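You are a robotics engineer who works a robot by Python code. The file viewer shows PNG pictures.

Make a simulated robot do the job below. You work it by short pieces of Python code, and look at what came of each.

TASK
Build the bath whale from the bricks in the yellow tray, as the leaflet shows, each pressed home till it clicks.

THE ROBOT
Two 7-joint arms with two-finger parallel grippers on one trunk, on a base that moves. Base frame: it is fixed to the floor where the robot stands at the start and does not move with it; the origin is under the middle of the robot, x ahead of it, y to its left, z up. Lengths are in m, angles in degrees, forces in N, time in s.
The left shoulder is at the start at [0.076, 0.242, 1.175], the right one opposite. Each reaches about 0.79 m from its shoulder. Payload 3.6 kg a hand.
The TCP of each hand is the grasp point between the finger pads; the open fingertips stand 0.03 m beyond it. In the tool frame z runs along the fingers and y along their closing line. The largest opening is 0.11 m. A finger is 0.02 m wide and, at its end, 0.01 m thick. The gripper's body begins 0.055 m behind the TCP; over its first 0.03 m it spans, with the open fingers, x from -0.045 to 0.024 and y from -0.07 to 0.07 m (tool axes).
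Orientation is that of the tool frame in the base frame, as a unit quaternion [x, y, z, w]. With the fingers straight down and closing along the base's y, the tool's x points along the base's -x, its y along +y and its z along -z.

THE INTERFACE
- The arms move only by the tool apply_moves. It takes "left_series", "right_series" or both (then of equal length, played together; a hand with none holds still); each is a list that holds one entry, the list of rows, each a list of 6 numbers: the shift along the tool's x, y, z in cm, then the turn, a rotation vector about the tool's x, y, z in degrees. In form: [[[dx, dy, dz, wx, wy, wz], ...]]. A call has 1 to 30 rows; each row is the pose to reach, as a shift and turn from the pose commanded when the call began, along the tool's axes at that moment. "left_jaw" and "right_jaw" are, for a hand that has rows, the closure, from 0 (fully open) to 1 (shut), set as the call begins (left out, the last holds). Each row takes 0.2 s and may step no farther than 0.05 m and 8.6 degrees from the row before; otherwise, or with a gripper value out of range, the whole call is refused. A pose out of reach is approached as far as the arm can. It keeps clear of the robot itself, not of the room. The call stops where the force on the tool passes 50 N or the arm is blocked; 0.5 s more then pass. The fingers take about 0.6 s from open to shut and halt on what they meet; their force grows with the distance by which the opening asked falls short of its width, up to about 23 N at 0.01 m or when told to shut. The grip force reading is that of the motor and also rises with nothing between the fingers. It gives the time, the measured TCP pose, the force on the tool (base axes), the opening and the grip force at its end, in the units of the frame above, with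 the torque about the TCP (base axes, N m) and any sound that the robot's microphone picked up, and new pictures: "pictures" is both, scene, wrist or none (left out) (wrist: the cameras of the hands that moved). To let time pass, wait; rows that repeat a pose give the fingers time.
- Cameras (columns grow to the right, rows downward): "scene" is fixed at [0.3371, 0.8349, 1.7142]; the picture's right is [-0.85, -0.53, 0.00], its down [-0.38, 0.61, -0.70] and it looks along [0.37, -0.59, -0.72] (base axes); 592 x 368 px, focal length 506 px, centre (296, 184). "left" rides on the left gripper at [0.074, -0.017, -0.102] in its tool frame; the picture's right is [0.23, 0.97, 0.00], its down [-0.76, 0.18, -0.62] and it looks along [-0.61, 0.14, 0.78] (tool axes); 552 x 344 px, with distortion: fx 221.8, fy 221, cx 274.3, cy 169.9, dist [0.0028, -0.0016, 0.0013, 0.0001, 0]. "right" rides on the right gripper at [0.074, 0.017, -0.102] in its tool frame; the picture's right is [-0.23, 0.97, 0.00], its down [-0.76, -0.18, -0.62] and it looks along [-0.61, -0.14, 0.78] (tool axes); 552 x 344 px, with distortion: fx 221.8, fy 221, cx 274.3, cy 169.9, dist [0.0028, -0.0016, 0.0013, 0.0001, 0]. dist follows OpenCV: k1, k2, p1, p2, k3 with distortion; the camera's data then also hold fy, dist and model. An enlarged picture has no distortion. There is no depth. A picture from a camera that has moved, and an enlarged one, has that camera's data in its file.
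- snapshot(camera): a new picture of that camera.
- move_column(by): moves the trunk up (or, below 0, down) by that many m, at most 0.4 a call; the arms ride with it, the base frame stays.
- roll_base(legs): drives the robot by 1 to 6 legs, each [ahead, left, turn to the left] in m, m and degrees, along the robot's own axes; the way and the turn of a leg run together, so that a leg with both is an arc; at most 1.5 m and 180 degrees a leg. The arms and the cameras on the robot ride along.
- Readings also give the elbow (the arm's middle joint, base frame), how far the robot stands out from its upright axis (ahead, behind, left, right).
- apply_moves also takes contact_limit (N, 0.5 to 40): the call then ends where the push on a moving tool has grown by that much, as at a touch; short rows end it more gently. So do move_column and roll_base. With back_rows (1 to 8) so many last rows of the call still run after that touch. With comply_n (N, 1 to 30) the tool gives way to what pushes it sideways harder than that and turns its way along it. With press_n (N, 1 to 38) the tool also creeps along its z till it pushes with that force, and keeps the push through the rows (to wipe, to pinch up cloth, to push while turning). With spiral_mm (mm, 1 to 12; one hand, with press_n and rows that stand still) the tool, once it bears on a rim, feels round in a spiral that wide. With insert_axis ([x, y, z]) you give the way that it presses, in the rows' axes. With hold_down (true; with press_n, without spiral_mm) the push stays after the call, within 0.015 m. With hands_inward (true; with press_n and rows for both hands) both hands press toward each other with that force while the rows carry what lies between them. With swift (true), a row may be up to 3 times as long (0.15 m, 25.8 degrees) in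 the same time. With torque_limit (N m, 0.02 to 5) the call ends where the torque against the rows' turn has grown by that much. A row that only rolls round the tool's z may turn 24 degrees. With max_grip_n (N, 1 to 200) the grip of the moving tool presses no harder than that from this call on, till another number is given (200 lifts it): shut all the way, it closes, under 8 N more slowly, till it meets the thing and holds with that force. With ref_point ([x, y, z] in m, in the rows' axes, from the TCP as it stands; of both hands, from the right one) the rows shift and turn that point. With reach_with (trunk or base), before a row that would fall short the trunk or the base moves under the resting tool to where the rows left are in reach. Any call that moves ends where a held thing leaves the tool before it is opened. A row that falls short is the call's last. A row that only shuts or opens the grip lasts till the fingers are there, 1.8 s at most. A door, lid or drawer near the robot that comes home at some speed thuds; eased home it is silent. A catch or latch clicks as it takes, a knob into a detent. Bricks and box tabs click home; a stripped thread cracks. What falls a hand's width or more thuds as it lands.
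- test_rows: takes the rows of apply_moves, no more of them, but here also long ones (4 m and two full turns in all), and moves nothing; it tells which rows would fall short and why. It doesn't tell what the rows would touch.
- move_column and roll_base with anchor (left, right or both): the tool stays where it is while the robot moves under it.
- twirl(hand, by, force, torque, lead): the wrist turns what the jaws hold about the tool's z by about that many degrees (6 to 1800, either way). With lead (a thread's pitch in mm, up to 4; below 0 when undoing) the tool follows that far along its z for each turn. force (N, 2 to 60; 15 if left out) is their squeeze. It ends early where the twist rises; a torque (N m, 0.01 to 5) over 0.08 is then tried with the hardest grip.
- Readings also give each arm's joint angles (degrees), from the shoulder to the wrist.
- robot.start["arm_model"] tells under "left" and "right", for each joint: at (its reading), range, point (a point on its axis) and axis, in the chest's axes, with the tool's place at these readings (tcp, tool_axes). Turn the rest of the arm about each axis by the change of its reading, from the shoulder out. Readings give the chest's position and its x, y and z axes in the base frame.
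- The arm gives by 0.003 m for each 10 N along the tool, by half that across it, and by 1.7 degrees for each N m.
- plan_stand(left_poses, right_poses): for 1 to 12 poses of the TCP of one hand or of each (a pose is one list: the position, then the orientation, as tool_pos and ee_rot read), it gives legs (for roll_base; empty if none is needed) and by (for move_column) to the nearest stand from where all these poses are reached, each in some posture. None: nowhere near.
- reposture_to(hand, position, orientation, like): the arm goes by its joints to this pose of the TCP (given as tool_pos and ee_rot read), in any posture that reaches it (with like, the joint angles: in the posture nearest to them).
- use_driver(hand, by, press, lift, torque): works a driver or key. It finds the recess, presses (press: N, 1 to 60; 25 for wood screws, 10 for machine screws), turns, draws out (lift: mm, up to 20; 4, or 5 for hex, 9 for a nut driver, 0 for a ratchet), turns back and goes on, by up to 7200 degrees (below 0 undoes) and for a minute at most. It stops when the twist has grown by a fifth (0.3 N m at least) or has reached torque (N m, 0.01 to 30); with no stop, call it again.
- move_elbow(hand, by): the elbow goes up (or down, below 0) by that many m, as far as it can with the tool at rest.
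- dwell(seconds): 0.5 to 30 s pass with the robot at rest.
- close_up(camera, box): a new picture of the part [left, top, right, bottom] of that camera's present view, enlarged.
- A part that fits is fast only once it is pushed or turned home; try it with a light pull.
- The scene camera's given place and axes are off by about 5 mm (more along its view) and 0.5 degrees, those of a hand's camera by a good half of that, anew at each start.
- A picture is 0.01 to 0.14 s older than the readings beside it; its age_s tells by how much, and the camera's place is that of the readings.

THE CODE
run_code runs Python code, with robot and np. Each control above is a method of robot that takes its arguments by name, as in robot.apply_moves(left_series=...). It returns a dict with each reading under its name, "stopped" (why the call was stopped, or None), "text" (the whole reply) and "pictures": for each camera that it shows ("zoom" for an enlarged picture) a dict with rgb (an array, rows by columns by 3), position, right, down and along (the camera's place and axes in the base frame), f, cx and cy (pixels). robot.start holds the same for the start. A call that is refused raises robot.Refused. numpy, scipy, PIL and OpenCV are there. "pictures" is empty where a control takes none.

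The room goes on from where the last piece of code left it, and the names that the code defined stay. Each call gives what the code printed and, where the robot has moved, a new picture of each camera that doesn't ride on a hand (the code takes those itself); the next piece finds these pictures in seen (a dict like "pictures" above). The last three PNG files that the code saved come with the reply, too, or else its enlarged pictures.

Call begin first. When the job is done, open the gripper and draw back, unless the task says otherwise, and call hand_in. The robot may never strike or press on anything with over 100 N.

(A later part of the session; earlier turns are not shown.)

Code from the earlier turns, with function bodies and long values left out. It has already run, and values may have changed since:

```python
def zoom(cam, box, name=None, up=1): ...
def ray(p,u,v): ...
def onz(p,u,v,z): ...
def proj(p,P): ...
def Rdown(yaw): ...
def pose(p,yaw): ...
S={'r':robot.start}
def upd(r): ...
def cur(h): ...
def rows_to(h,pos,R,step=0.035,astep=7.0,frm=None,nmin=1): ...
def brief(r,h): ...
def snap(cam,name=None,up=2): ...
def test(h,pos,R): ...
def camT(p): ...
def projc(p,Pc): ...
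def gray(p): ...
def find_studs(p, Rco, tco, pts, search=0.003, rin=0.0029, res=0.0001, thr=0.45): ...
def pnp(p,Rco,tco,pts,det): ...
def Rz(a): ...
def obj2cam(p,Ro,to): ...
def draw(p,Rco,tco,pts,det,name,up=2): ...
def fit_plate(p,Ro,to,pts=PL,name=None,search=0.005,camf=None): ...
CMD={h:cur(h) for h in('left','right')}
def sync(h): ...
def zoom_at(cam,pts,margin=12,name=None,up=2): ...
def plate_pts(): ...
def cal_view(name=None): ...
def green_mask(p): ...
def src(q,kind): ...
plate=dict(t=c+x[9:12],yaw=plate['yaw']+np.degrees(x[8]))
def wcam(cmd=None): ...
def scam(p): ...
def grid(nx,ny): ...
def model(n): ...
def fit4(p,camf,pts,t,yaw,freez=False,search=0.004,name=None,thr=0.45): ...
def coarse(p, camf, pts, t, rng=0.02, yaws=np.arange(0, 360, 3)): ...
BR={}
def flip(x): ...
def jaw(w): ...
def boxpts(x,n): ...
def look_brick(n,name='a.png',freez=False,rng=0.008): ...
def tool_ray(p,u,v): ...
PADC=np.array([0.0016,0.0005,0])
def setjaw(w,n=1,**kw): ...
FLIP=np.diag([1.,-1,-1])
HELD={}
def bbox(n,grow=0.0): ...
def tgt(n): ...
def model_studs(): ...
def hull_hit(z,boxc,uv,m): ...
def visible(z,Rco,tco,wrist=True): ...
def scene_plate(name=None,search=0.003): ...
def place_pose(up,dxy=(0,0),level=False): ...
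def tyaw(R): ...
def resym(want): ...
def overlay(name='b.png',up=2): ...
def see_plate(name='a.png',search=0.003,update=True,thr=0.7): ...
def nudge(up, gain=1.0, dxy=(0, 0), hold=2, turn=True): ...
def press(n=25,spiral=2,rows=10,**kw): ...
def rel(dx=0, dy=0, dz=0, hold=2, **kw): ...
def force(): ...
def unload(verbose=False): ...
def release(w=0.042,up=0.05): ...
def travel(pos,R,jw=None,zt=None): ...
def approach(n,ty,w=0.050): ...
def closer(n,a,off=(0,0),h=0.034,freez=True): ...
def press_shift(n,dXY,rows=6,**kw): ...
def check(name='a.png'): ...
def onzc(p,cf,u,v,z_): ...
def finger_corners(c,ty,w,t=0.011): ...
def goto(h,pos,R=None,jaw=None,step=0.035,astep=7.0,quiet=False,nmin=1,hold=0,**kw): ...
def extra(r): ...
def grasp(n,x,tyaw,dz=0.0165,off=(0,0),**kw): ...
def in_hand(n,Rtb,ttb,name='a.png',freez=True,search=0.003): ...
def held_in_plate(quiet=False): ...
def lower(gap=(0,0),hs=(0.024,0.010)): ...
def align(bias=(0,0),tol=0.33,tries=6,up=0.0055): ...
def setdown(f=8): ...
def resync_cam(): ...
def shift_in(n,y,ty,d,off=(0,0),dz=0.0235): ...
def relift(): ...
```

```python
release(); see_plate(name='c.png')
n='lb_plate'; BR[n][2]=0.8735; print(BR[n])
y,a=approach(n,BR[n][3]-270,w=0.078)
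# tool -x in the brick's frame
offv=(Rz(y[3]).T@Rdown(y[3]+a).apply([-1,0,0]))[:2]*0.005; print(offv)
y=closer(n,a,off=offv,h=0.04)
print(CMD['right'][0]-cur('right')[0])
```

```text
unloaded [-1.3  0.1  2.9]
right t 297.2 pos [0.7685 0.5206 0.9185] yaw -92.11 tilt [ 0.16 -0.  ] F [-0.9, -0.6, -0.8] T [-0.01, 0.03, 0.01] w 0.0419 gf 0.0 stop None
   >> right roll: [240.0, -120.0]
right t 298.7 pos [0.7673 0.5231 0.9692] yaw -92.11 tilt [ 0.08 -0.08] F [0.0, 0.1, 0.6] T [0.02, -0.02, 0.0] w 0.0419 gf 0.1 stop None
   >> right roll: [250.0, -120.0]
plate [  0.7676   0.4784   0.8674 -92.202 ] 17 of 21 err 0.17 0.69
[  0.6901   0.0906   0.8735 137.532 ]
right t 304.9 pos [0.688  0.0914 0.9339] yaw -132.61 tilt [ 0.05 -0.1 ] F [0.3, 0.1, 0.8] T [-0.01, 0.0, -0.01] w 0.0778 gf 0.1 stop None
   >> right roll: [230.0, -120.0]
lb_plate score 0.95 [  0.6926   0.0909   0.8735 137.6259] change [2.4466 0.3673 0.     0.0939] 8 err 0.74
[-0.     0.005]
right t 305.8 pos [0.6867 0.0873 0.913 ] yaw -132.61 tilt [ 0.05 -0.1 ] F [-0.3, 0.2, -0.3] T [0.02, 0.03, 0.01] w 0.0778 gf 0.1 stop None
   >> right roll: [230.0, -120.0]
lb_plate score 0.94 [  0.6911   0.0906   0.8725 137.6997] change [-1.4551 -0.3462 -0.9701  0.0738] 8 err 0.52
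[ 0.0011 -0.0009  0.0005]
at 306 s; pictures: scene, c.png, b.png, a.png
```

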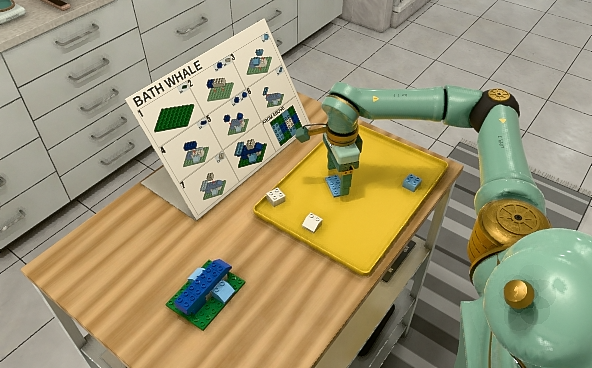

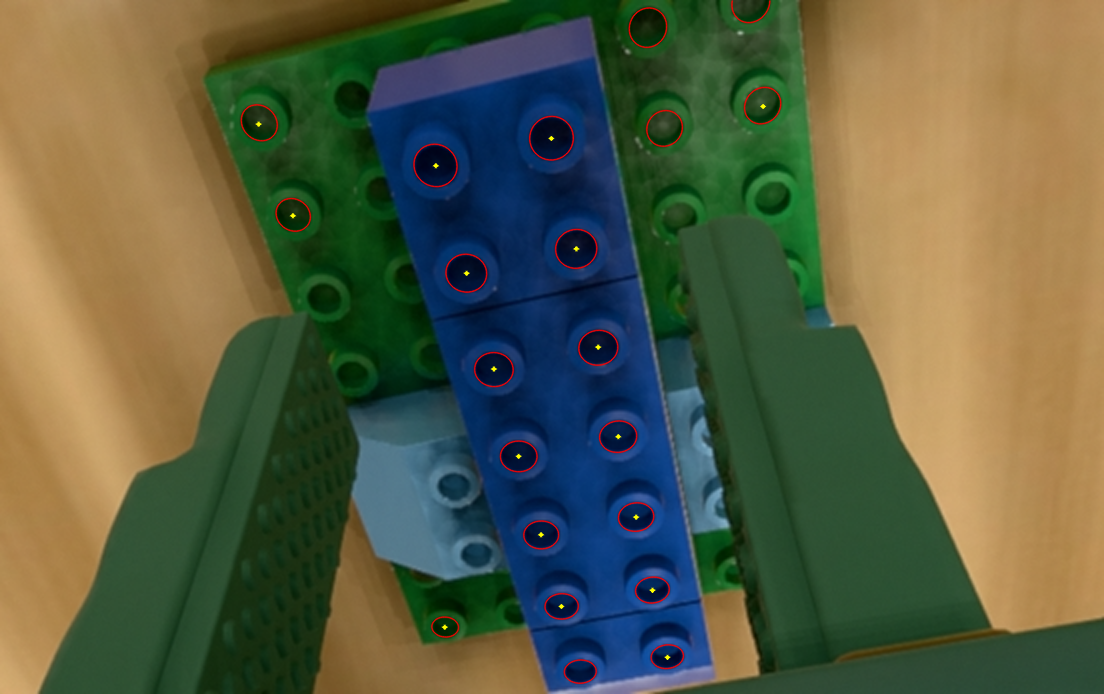

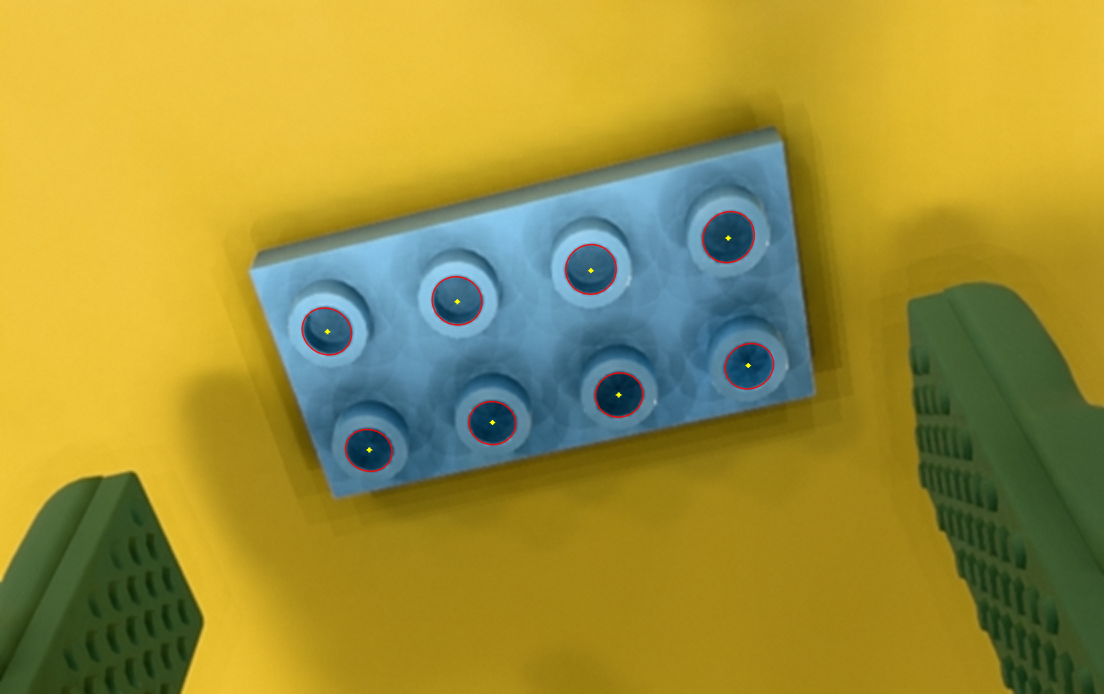

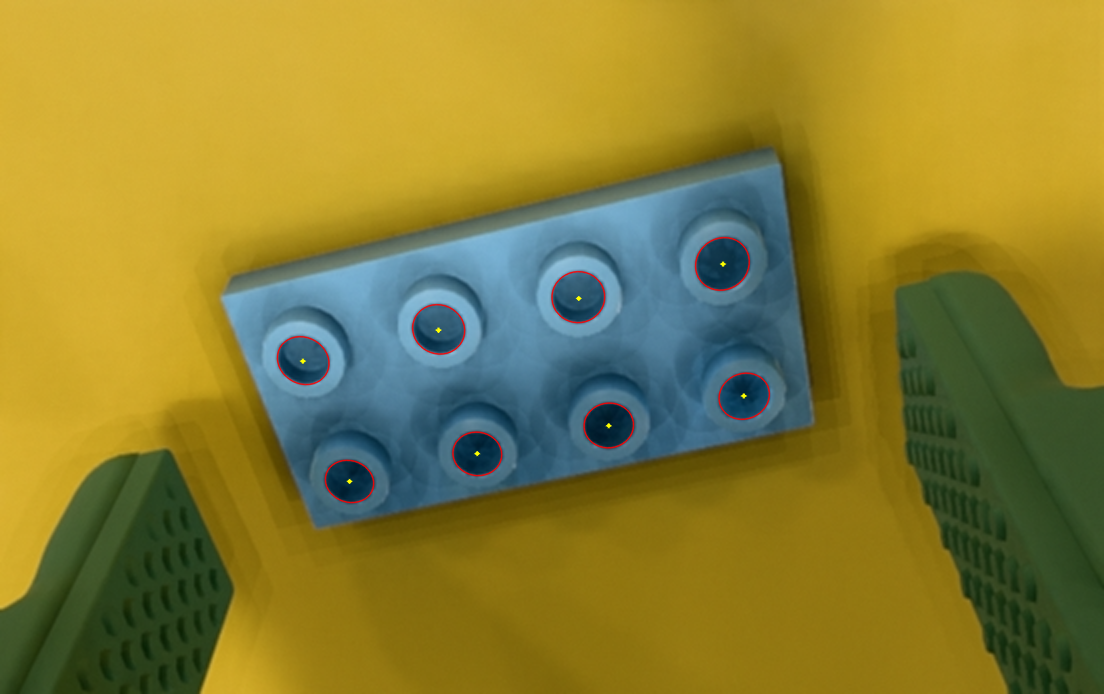

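```python
R=Rdown(y[3]+a); c=y[:3]+Rz(y[3])@np.r_[offv,0]
goto('right',c+[0,0,0.026]-R.apply(PADC),R,step=0.005,hold=1,quiet=True)
r=goto('right',c+[0,0,0.018]-R.apply(PADC),R,step=0.0008,contact_limit=3)
y=look_brick(n,freez=True,rng=0.003,name=None); BR[n]=y
p,R=CMD['right']; print('brick in tool',R.inv().apply(y[:3]-p)*1000)
rel(dz=0.001); brief(S['r'],'right')
y=look_brick(n,freez=True,rng=0.003); BR[n]=y
p,R=CMD['right']; print('brick in tool',R.inv().apply(y[:3]-p)*1000)
```

```text
RESYNC dev 0.00402422673754587 0.33027067219024664
right t 309.0 pos [0.6845 0.087  0.894 ] yaw -132.61 tilt [ 0.05 -0.1 ] F [0.2, 0.8, 0.1] T [0.01, -0.03, -0.03] w 0.0778 gf 0.0 stop stopped in row 8 (right hand): the force on the tool changed by as much as was asked; the commanded pose now lies on the row's line, as far along as the tool got
   >> right roll: [230.0, -120.0] | stopped in row 8 (right hand): the force on the tool changed by as much as was asked; the commanded pose now lies on the row's line, as far along as the tool got
lb_plate score 0.93 [  0.6902   0.0921   0.8719 137.8291] change [-0.9315  1.5406 -0.6507  0.1294] 8 err 0.52
brick in tool [ 7.6268  0.746  22.1208]
right t 309.7 pos [0.6849 0.0861 0.8943] yaw -132.61 tilt [ 0.05 -0.1 ] F [0.4, -0.3, 0.0] T [0.0, 0.01, -0.01] w 0.0778 gf 0.0 stop None
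lb_plate score 0.94 [  0.6896   0.0921   0.8725 137.8245] change [-0.6034 -0.0209  0.6322 -0.0046] 8 err 0.61
brick in tool [ 7.2053  0.3138 22.4886]
at 310 s; pictures: scene, a.png
```

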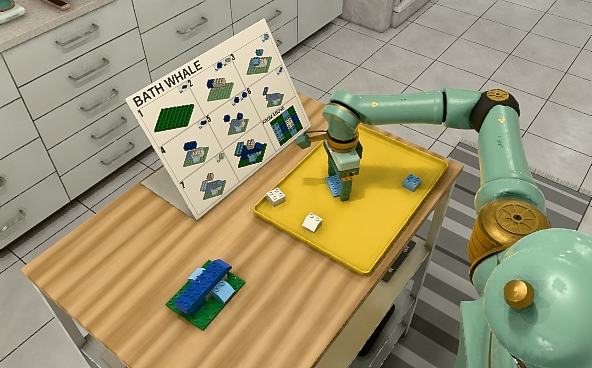

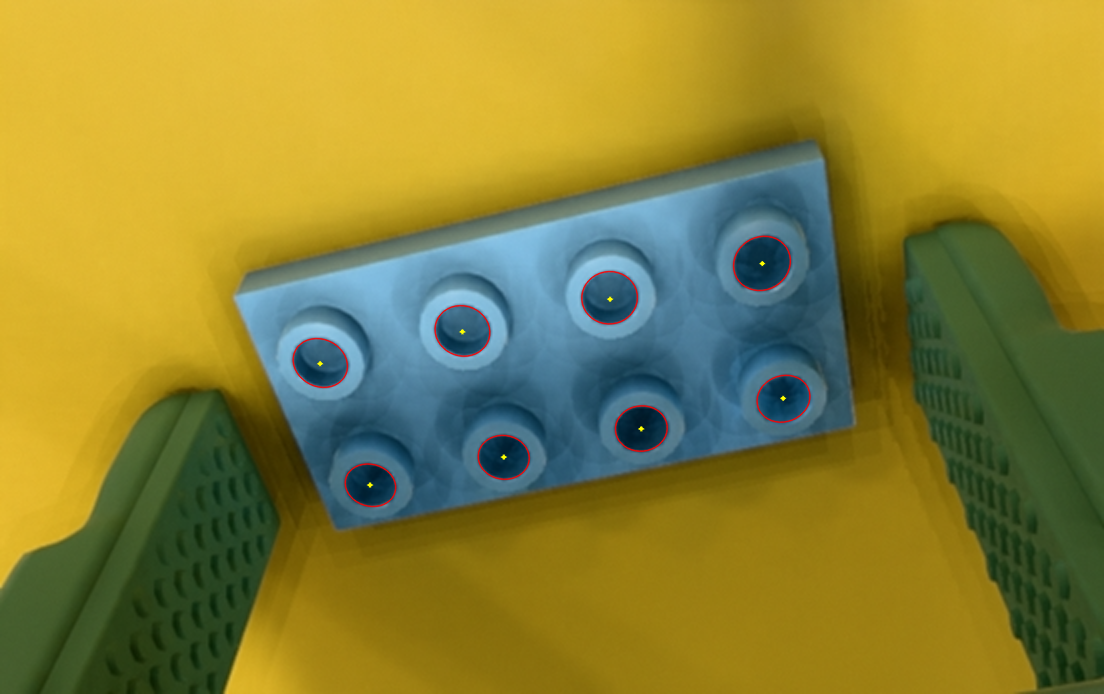

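```python
rel(dz=-0.0006); brief(S['r'],'right')
setjaw(0)
p,R=CMD['right']; HELD.update(n=n,R=R.as_matrix().T@Rz(y[3]),t=R.inv().apply(y[:3]-p))
in_hand(n,HELD['R'],HELD['t'],name=None)
goto('right',CMD['right'][0]+[0,0,0.015],step=0.005,hold=1)
in_hand(n,HELD['R'],HELD['t'],name='a.png')
zoom('scene',[305,155,375,205],'b.png',2)
```

```text
right t 310.4 pos [0.685  0.0862 0.8942] yaw -132.61 tilt [ 0.05 -0.1 ] F [-0.5, 0.6, -0.2] T [0.02, 0.06, 0.01] w 0.0778 gf 0.0 stop None
right t 311.3 pos [0.685  0.0865 0.8951] yaw -132.61 tilt [ 0.2  -0.16] F [0.1, -0.7, 1.6] T [-0.08, -0.04, -0.02] w 0.0632 gf 23.1 stop None
   >> right roll: [230.0, -120.0]
in hand lb_plate [ 6.4705  0.1638 22.7986] yaw 90.27 8 err 1.24
   6dof [ 6.4219  0.1756 22.9086] [89.9995 -0.7202 -0.7172] err 0.63
right t 312.4 pos [0.6862 0.0868 0.9091] yaw -132.46 tilt [ 0.26 -0.01] F [0.6, 0.6, -0.4] T [0.03, -0.02, 0.0] w 0.0632 gf 23.2 stop None
   >> right roll: [230.0, -120.0]
in hand lb_plate [ 6.5071  0.1895 22.743 ] yaw 90.25 8 err 0.58
   6dof [ 6.4846  0.1955 22.7722] [90.0597 -0.3817 -0.4233] err 0.55
at 312 s; pictures: scene, a.png, b.png
```

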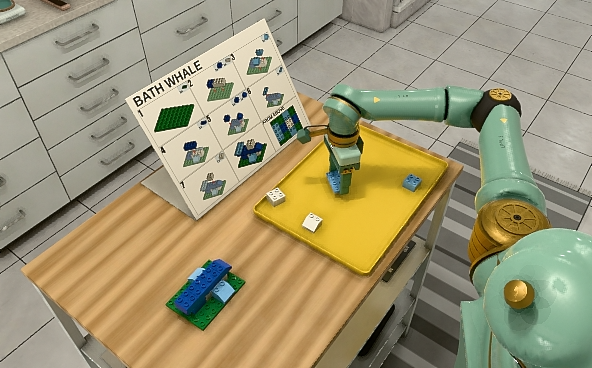

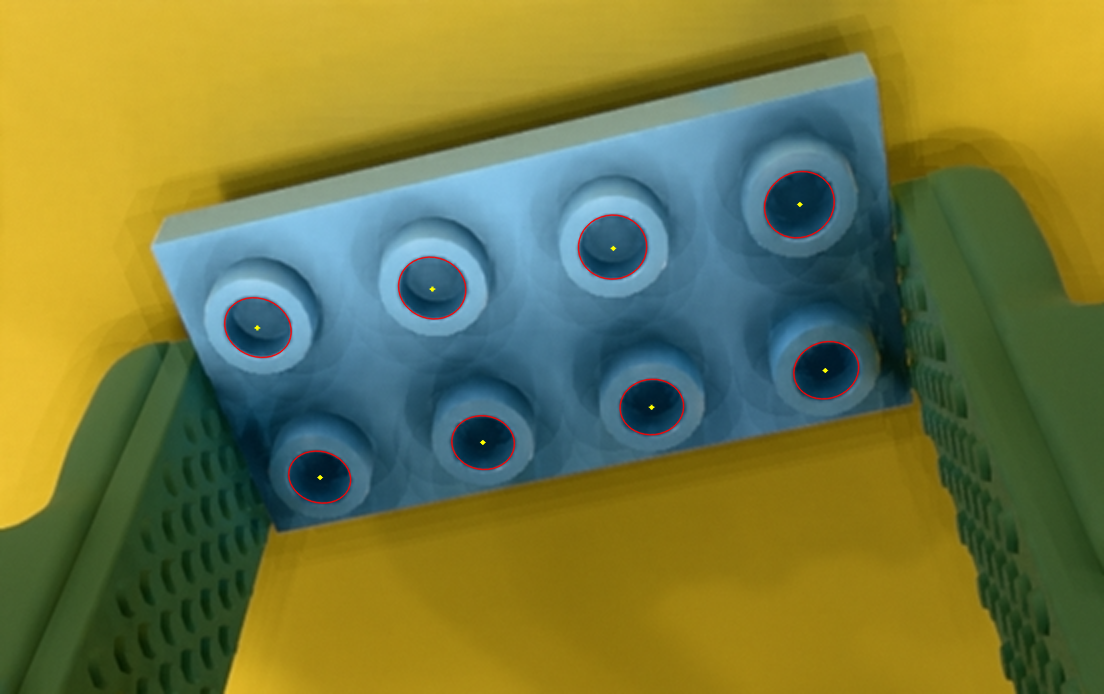

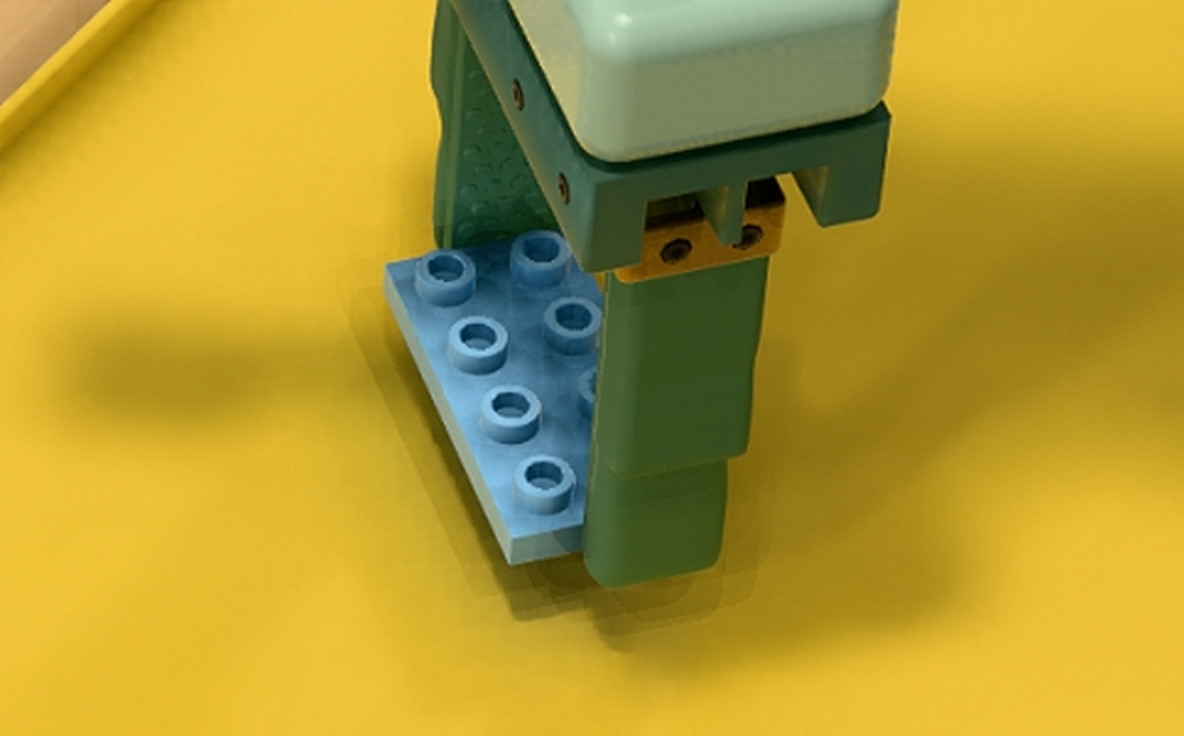

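```python
xs=scene_plate(search=0.004)
plate.update(t=np.array([xs[0]+0.001,xs[1],0.870]),yaw=xs[3])
resym(-93)
p,R=place_pose(0.03,level=True); print(p,tyaw(R))
travel(p,R)
keep=(HELD['R'].copy(),HELD['t'].copy())
in_hand(n,HELD['R'],HELD['t'],name=None)
see_plate(search=0.005); held_in_plate(); overlay()
```

```text
scene plate [  0.7679   0.4787   0.8674 -92.3286] 27 of 27 err 0.18
resym (np.float64(0.4211753039345467), 180)
[0.7703 0.5202 0.9675] -92.57882469606544
right t 318.7 pos [0.7716 0.5201 0.9667] yaw -92.84 tilt [-0.17 -0.16] F [0.5, -0.2, 0.1] T [0.03, 0.0, 0.01] w 0.0632 gf 23.2 stop None
   >> right roll: [250.0, -120.0]
in hand lb_plate [ 6.715   0.2721 22.566 ] yaw -89.91 8 err 0.21
   6dof [ 6.6811  0.2676 22.6331] [-89.9635   0.1494  -0.2245] err 0.16
plate [  0.7655   0.4801   0.8684 -92.099 ] 11 of 13 err 0.20 0.62
   held vs target (mm) [ 1.0649  3.7511 31.7937] turn -0.39 F [0.5, -0.2, 0.1]
at 319 s; pictures: scene, a.png, b.png
```

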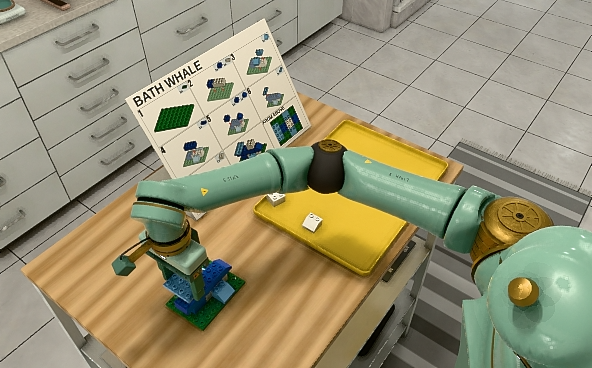

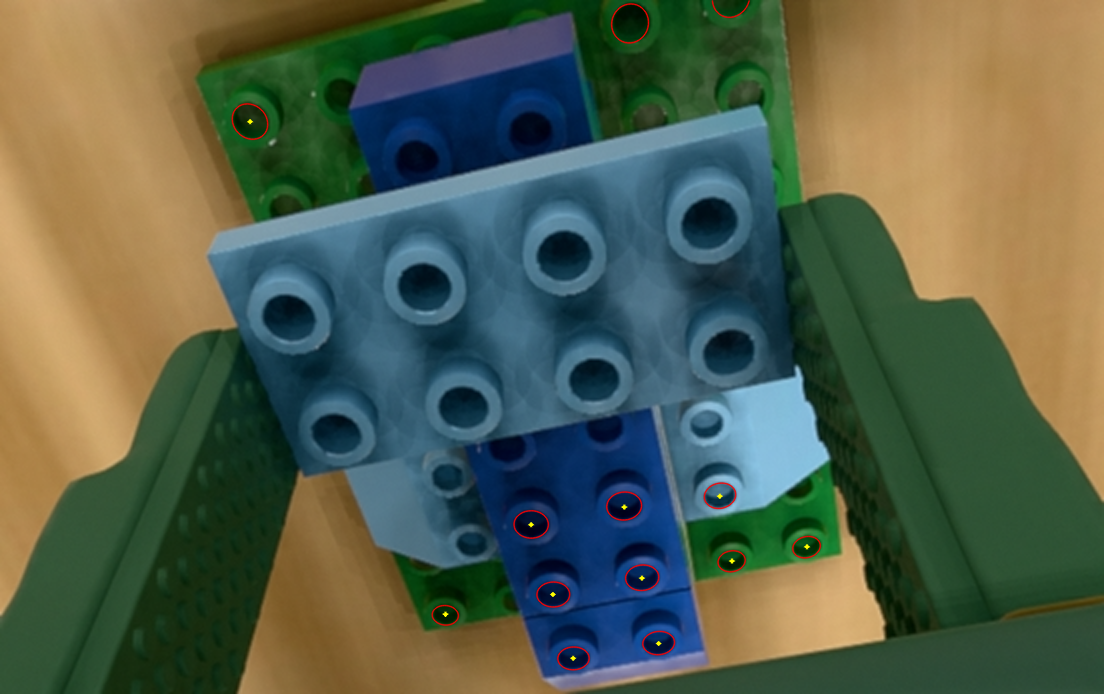

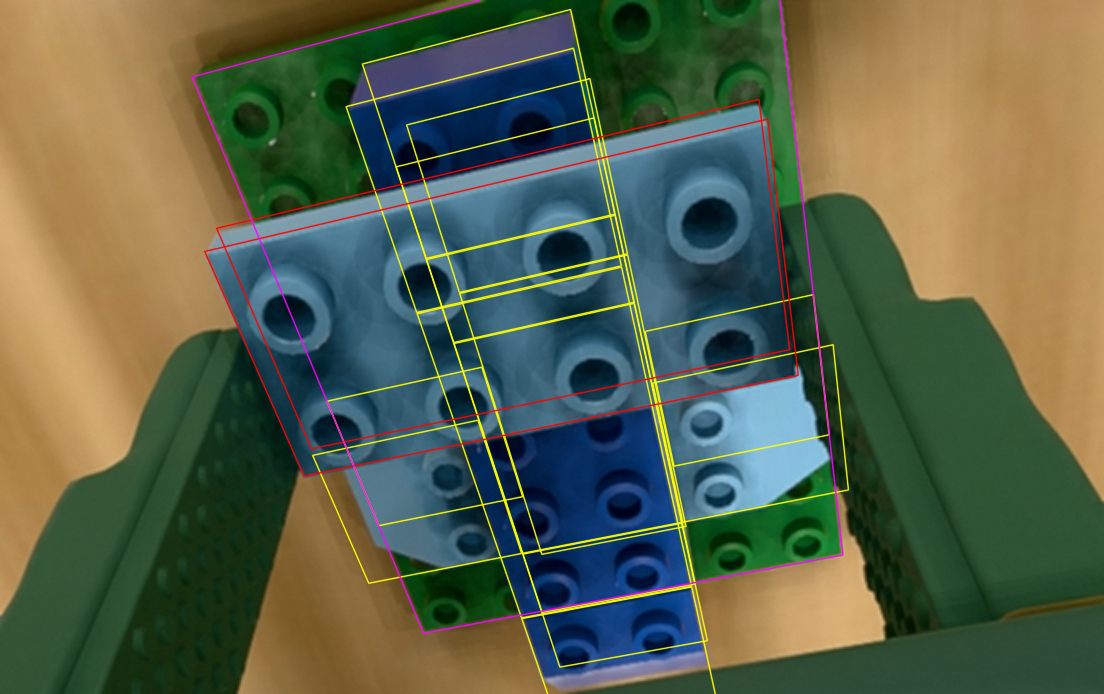

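```python
HELD['t']=np.array([0.00665,0.00025,0.02263]); HELD['R']=FLIP@Rz(-89.9)
lower((0,0),hs=(0.018,0.010))
align((0.0002,0.0001),up=0.0053,tol=0.3)
e,a_=setdown(6)
```

```text
plate [  0.7645   0.4795   0.8677 -92.2242] 12 of 16 err 0.18 0.59
   held vs target (mm) [-0.6413  0.8619 18.727 ] turn 0.13 F [-0.5, 0.6, 0.7]
plate [  0.765    0.4795   0.868  -92.3745] 12 of 16 err 0.27 0.65
   held vs target (mm) [ 0.0153 -0.7085  9.6234] turn 0.15 F [0.1, -0.2, 1.0]
plate [  0.766    0.4802   0.8692 -92.2104] 10 of 16 err 0.26 0.33
   held vs target (mm) [ 0.9138 -0.7782  4.0987] turn -0.16 F [0.1, 0.0, 0.1]
plate [  0.766    0.4792   0.8686 -92.0866] 10 of 16 err 0.19 0.27
   held vs target (mm) [-0.7034 -0.01    5.908 ] turn -0.12 F [0.3, 0.2, 1.0]
plate [  0.7655   0.4799   0.8687 -91.915 ] 10 of 16 err 0.16 0.27
   held vs target (mm) [0.7446 0.7348 5.2237] turn -0.17 F [-0.4, 0.1, -0.6]
plate [  0.7648   0.4796   0.8682 -92.219 ] 10 of 16 err 0.24 0.51
   held vs target (mm) [-0.0574  0.7069  5.8518] turn 0.30 F [0.0, -0.3, -0.5]
plate [  0.7647   0.4802   0.8682 -92.5084] 10 of 16 err 0.18 0.43
   held vs target (mm) [0.7468 0.0805 5.2901] turn 0.29 F [-0.2, -0.7, -0.7]
plate [  0.7651   0.4799   0.8677 -91.9709] 10 of 16 err 0.17 0.26
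   held vs target (mm) [-0.0001  0.1656  5.7488] turn -0.54 F [0.1, -0.1, 0.2]
right t 326.0 pos [0.7685 0.5212 0.9391] yaw -92.92 tilt [0.25 0.07] F [0.0, 0.4, 5.4] T [0.01, 0.04, 0.03] w 0.0632 gf 23.4 stop None
   >> right roll: [240.0, -120.0]
plate [  0.7671   0.4797   0.869  -92.124 ] 8 of 16 err 0.33 0.34
   held vs target (mm) [-0.1522  0.216   2.6976] turn -0.38 F [0.0, 0.4, 5.4]
at 326 s; pictures: scene, a.png
```

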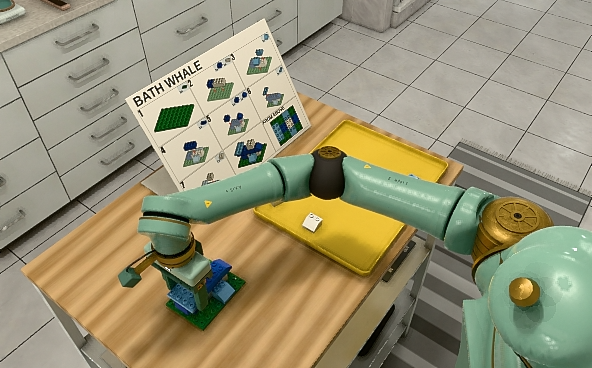

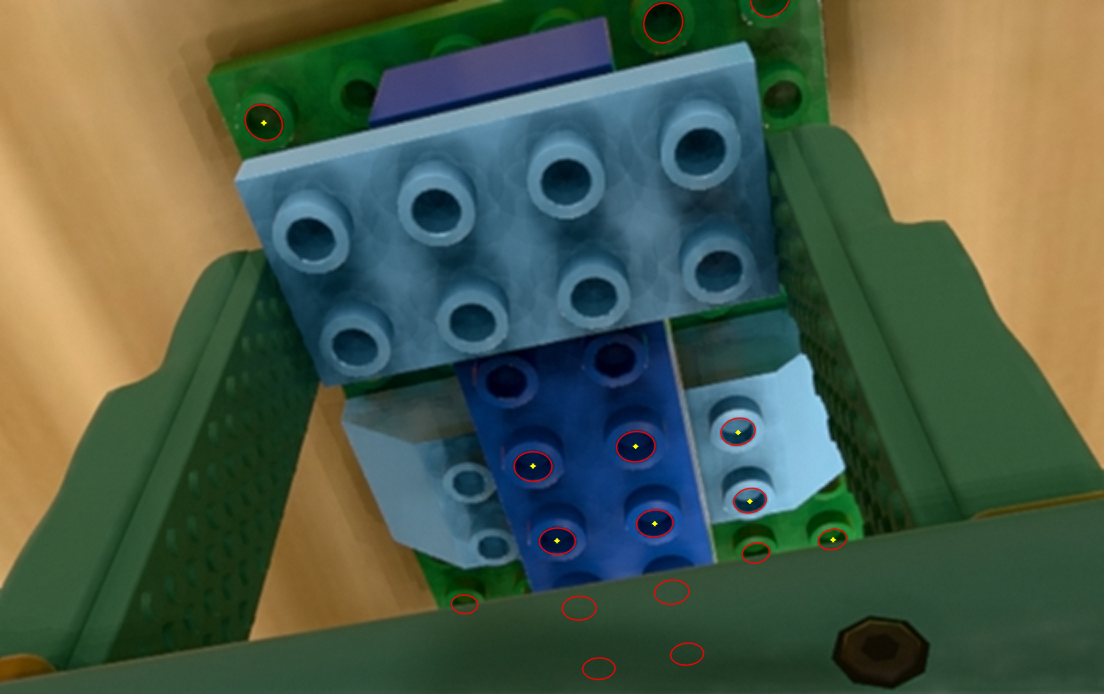

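```python
r=press(13,0,rows=7); check()
```

```text
right t 327.6 pos [0.7689 0.5203 0.9351] yaw -92.92 tilt [0.25 0.24] F [1.7, -0.7, 10.9] T [0.0, -0.02, 0.04] w 0.0632 gf 23.4 stop None
   >> right roll: [240.0, -120.0] | heard: click
in hand lb_plate [ 6.7184  0.2842 22.5676] yaw -89.91 8 err 0.29
   6dof [ 6.6731  0.2785 22.6576] [-89.9919   0.2106  -0.2688] err 0.17
plate [  0.7675   0.4791   0.8684 -92.4117] 6 of 12 err 0.12 0.32
   held vs target (mm) [ 0.1004 -0.0644 -0.6212] turn -0.11 F [1.7, -0.7, 10.9]
at 328 s; pictures: scene, a.png
```

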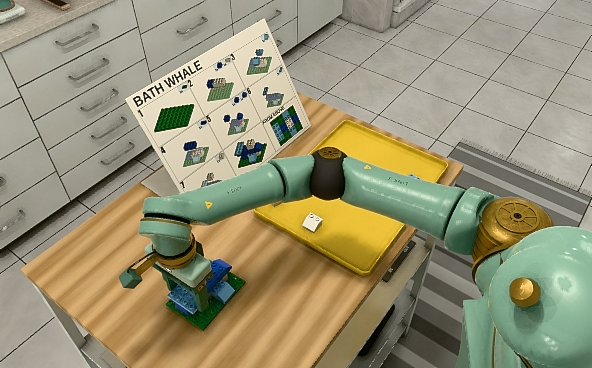

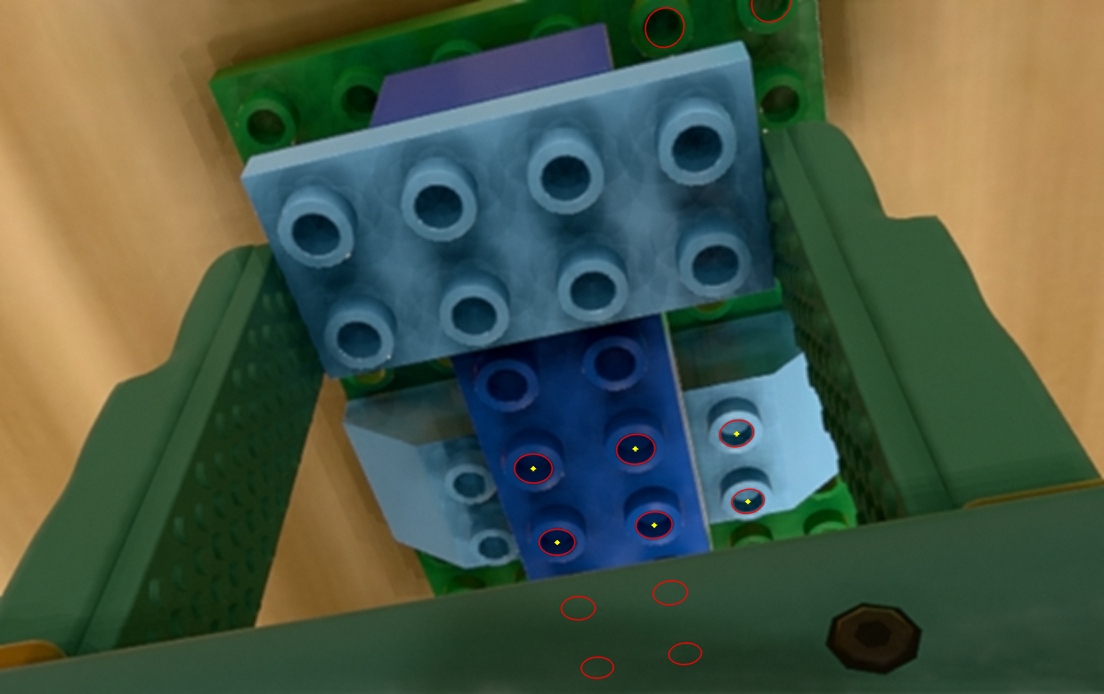

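```python
release(w=0.076); see_plate(name='c.png')
n='w22'; BR[n][2]=0.886; print(BR[n])
print(test('right',[0.786,0.2,1.0],-113.2))
y,a=approach(n,BR[n][3]-180,w=0.042)
y=closer(n,a,h=0.036)
print(CMD['right'][0]-cur('right')[0])
```

```text
unloaded [0.9 1.1 2.7]
right t 329.7 pos [0.7675 0.5206 0.9337] yaw -92.92 tilt [-0.09 -0.24] F [-0.4, -0.3, 0.4] T [-0.01, 0.03, -0.03] w 0.0759 gf 0.2 stop None
   >> right roll: [240.0, -120.0]
right t 331.4 pos [0.7679 0.5208 0.9835] yaw -92.92 tilt [-0.09 -0.24] F [-0.2, 0.2, 0.6] T [0.02, 0.01, -0.03] w 0.0759 gf 0.1 stop None
   >> right roll: [250.0, -120.0]
plate [  0.7678   0.4786   0.87   -92.2599] 28 of 29 err 0.30 0.72
[ 0.7862  0.201   0.886  66.7794]
every row is in reach
right t 336.4 pos [0.7856 0.2025 0.945 ] yaw -113.16 tilt [ 0.16 -0.03] F [0.2, -0.1, -0.3] T [0.0, 0.0, 0.04] w 0.0419 gf 0.0 stop None
   >> right roll: [260.0, -100.0]
w22 score 0.96 [ 0.7869  0.2002  0.886  66.6337] change [ 0.764  -0.7926  0.     -0.1457] 4 err 0.22
right t 337.3 pos [0.7849 0.1987 0.9208] yaw -113.57 tilt [ 0.22 -0.13] F [0.4, 0.8, 0.3] T [0.01, 0.02, 0.0] w 0.0419 gf 0.1 stop None
   >> right roll: [250.0, -110.0]
w22 score 0.93 [ 0.7887  0.2005  0.8862 67.135 ] change [1.7531 0.2652 0.2237 0.5013] 4 err 0.28
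[0.0009 0.0003 0.0012]
at 337 s; pictures: scene, c.png, b.png, a.png
```

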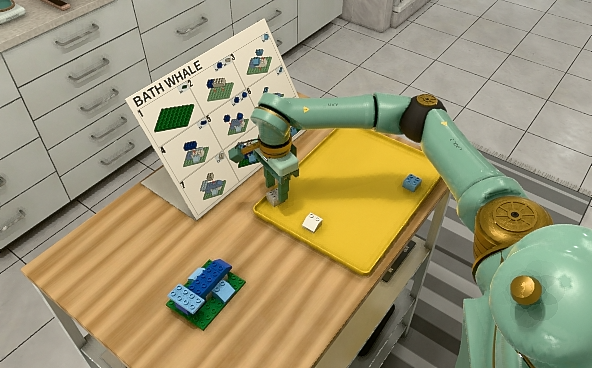

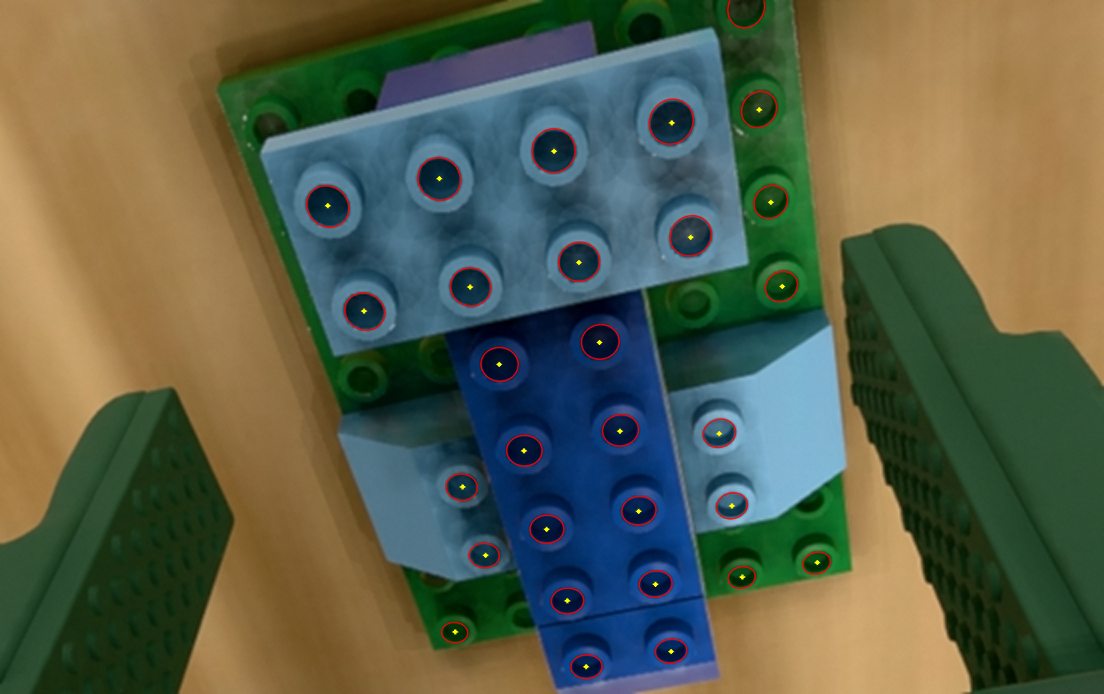

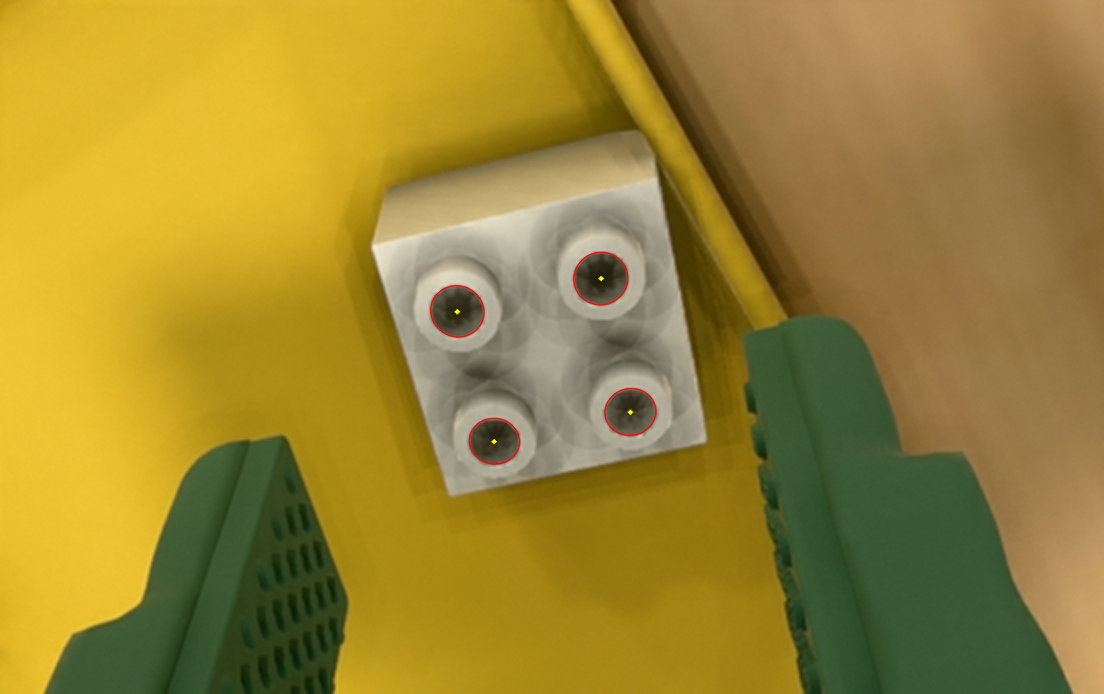

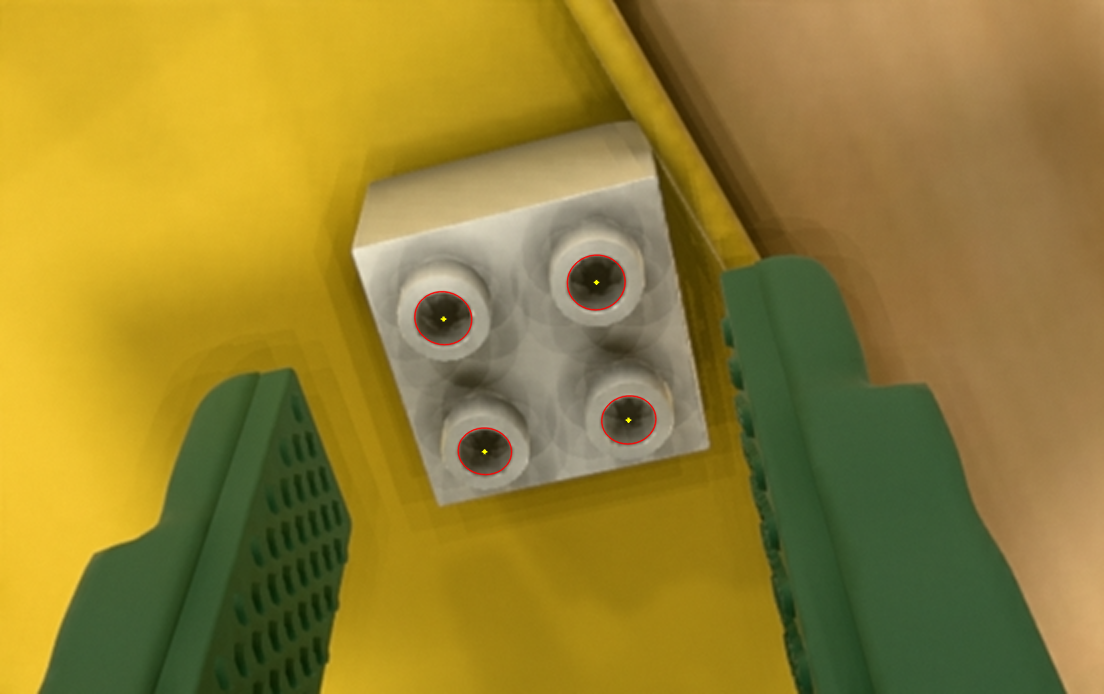

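```python
y=shift_in(n,y,y[3]+a,np.array([-0.03,-0.005]))
```

```text
right t 338.7 pos [0.7868 0.1989 0.9087] yaw -113.16 tilt [0.03 0.16] F [-0.2, -0.1, 0.2] T [-0.02, -0.02, 0.01] w 0.0419 gf 0.0 stop None
   >> right roll: [250.0, -110.0]
right t 339.3 pos [0.787  0.1991 0.9087] yaw -113.10 tilt [ 0.06 -0.1 ] F [-2.1, 1.3, 0.6] T [0.02, 0.04, 0.0] w 0.0307 gf 22.5 stop None
   >> right roll: [250.0, -110.0]
in hand w22 [ 2.4164  0.1682 24.1648] yaw 1.08 4 err 0.24
   6dof [ 2.2531  0.1259 24.4699] [0.9861 0.4623 0.538 ] err 0.02
right t 342.6 pos [0.757  0.1939 0.9097] yaw -113.10 tilt [ 0.06 -0.1 ] F [0.4, -0.1, 0.8] T [0.0, 0.0, 0.0] w 0.0308 gf 23.3 stop None
   >> right roll: [230.0, -110.0]
right t 343.2 pos [0.7564 0.1943 0.9079] yaw -113.10 tilt [ 0.06 -0.1 ] F [0.0, 0.3, 0.7] T [-0.01, -0.02, -0.02] w 0.0416 gf 0.0 stop None
   >> right roll: [230.0, -110.0]
w22 score 0.92 [ 0.7587  0.1965  0.8863 68.1429] change [-0.0078  1.0254  0.0926  1.0079] 4 err 0.18
at 343 s; pictures: scene, a.png
```

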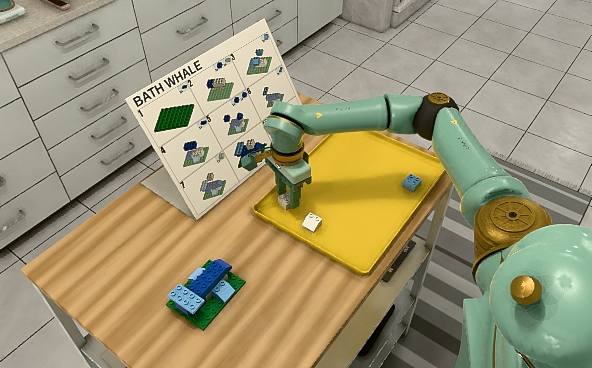

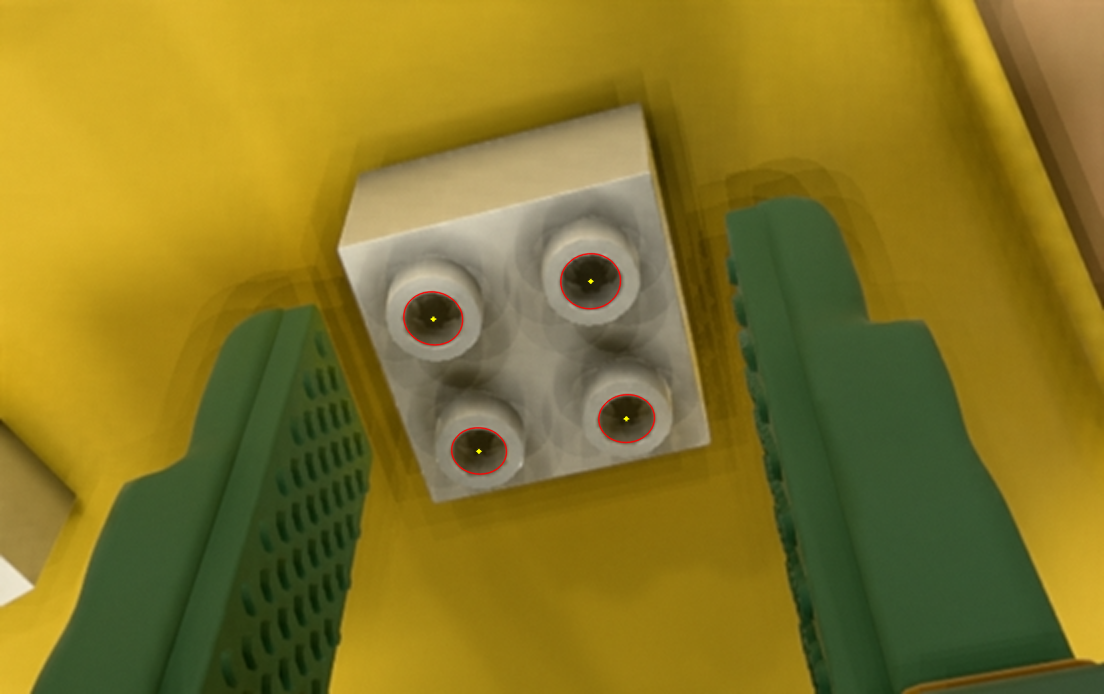

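```python
grasp(n,y,y[3]+a,dz=0.0135)
in_hand(n,HELD['R'],HELD['t'],name=None)
goto('right',CMD['right'][0]+[0,0,0.04],step=0.012,hold=1,quiet=True)
in_hand(n,HELD['R'],HELD['t'],name=None)
xs=scene_plate(search=0.004)
plate.update(t=np.array([xs[0]+0.001,xs[1],0.870]),yaw=xs[3])
resym(-93)
p,R=place_pose(0.03,level=True); print(p,tyaw(R))
travel(p,R)
keep=(HELD['R'].copy(),HELD['t'].copy())
in_hand(n,HELD['R'],HELD['t'],name=None)
see_plate(search=0.005); held_in_plate(); overlay()
```

```text
right t 344.3 pos [0.7565 0.1953 0.8985] yaw -111.86 tilt [ 0.22 -0.13] F [0.2, 1.2, 0.0] T [0.01, -0.03, -0.02] w 0.0416 gf 0.1 stop None
   >> right roll: [230.0, -110.0]
right t 344.9 pos [0.7567 0.1951 0.8989] yaw -112.02 tilt [0.25 0.03] F [0.3, -0.3, 0.2] T [0.0, 0.0, -0.01] w 0.0304 gf 22.4 stop None
   >> right roll: [230.0, -110.0]
in hand w22 [ 0.9704  0.2579 13.6527] yaw -0.31 4 err 0.27
   6dof [ 0.7665  0.2033 13.9945] [-0.2997  0.6714  0.1263] err 0.06
in hand w22 [ 0.9157  0.2314 13.6753] yaw -0.33 4 err 0.22
   6dof [ 0.7388  0.1831 13.9724] [-0.2839  0.6202 -0.0457] err 0.03
scene plate [  0.7663   0.4794   0.87   -92.5103] 30 of 30 err 0.20
resym (np.float64(0.824144579533538), 180)
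[0.7664 0.4625 0.9713] -92.17585542046645
right t 350.7 pos [0.7667 0.4626 0.9707] yaw -92.43 tilt [ 0.32 -0.01] F [0.1, -0.4, -0.5] T [0.01, -0.04, 0.01] w 0.0304 gf 23.0 stop None
   >> right roll: [250.0, -120.0]
in hand w22 [ 1.0389  0.2846 13.5702] yaw 179.71 4 err 0.30
   6dof [ 0.8465  0.23   13.8941] [179.8268  -0.736    0.2712] err 0.03
plate [  0.7657   0.48     0.8695 -92.4986] 12 of 19 err 0.31 0.72
   held vs target (mm) [ 0.4201  1.7291 30.5709] turn 0.04 F [0.1, -0.4, -0.5]
at 351 s; pictures: scene, a.png, b.png
```

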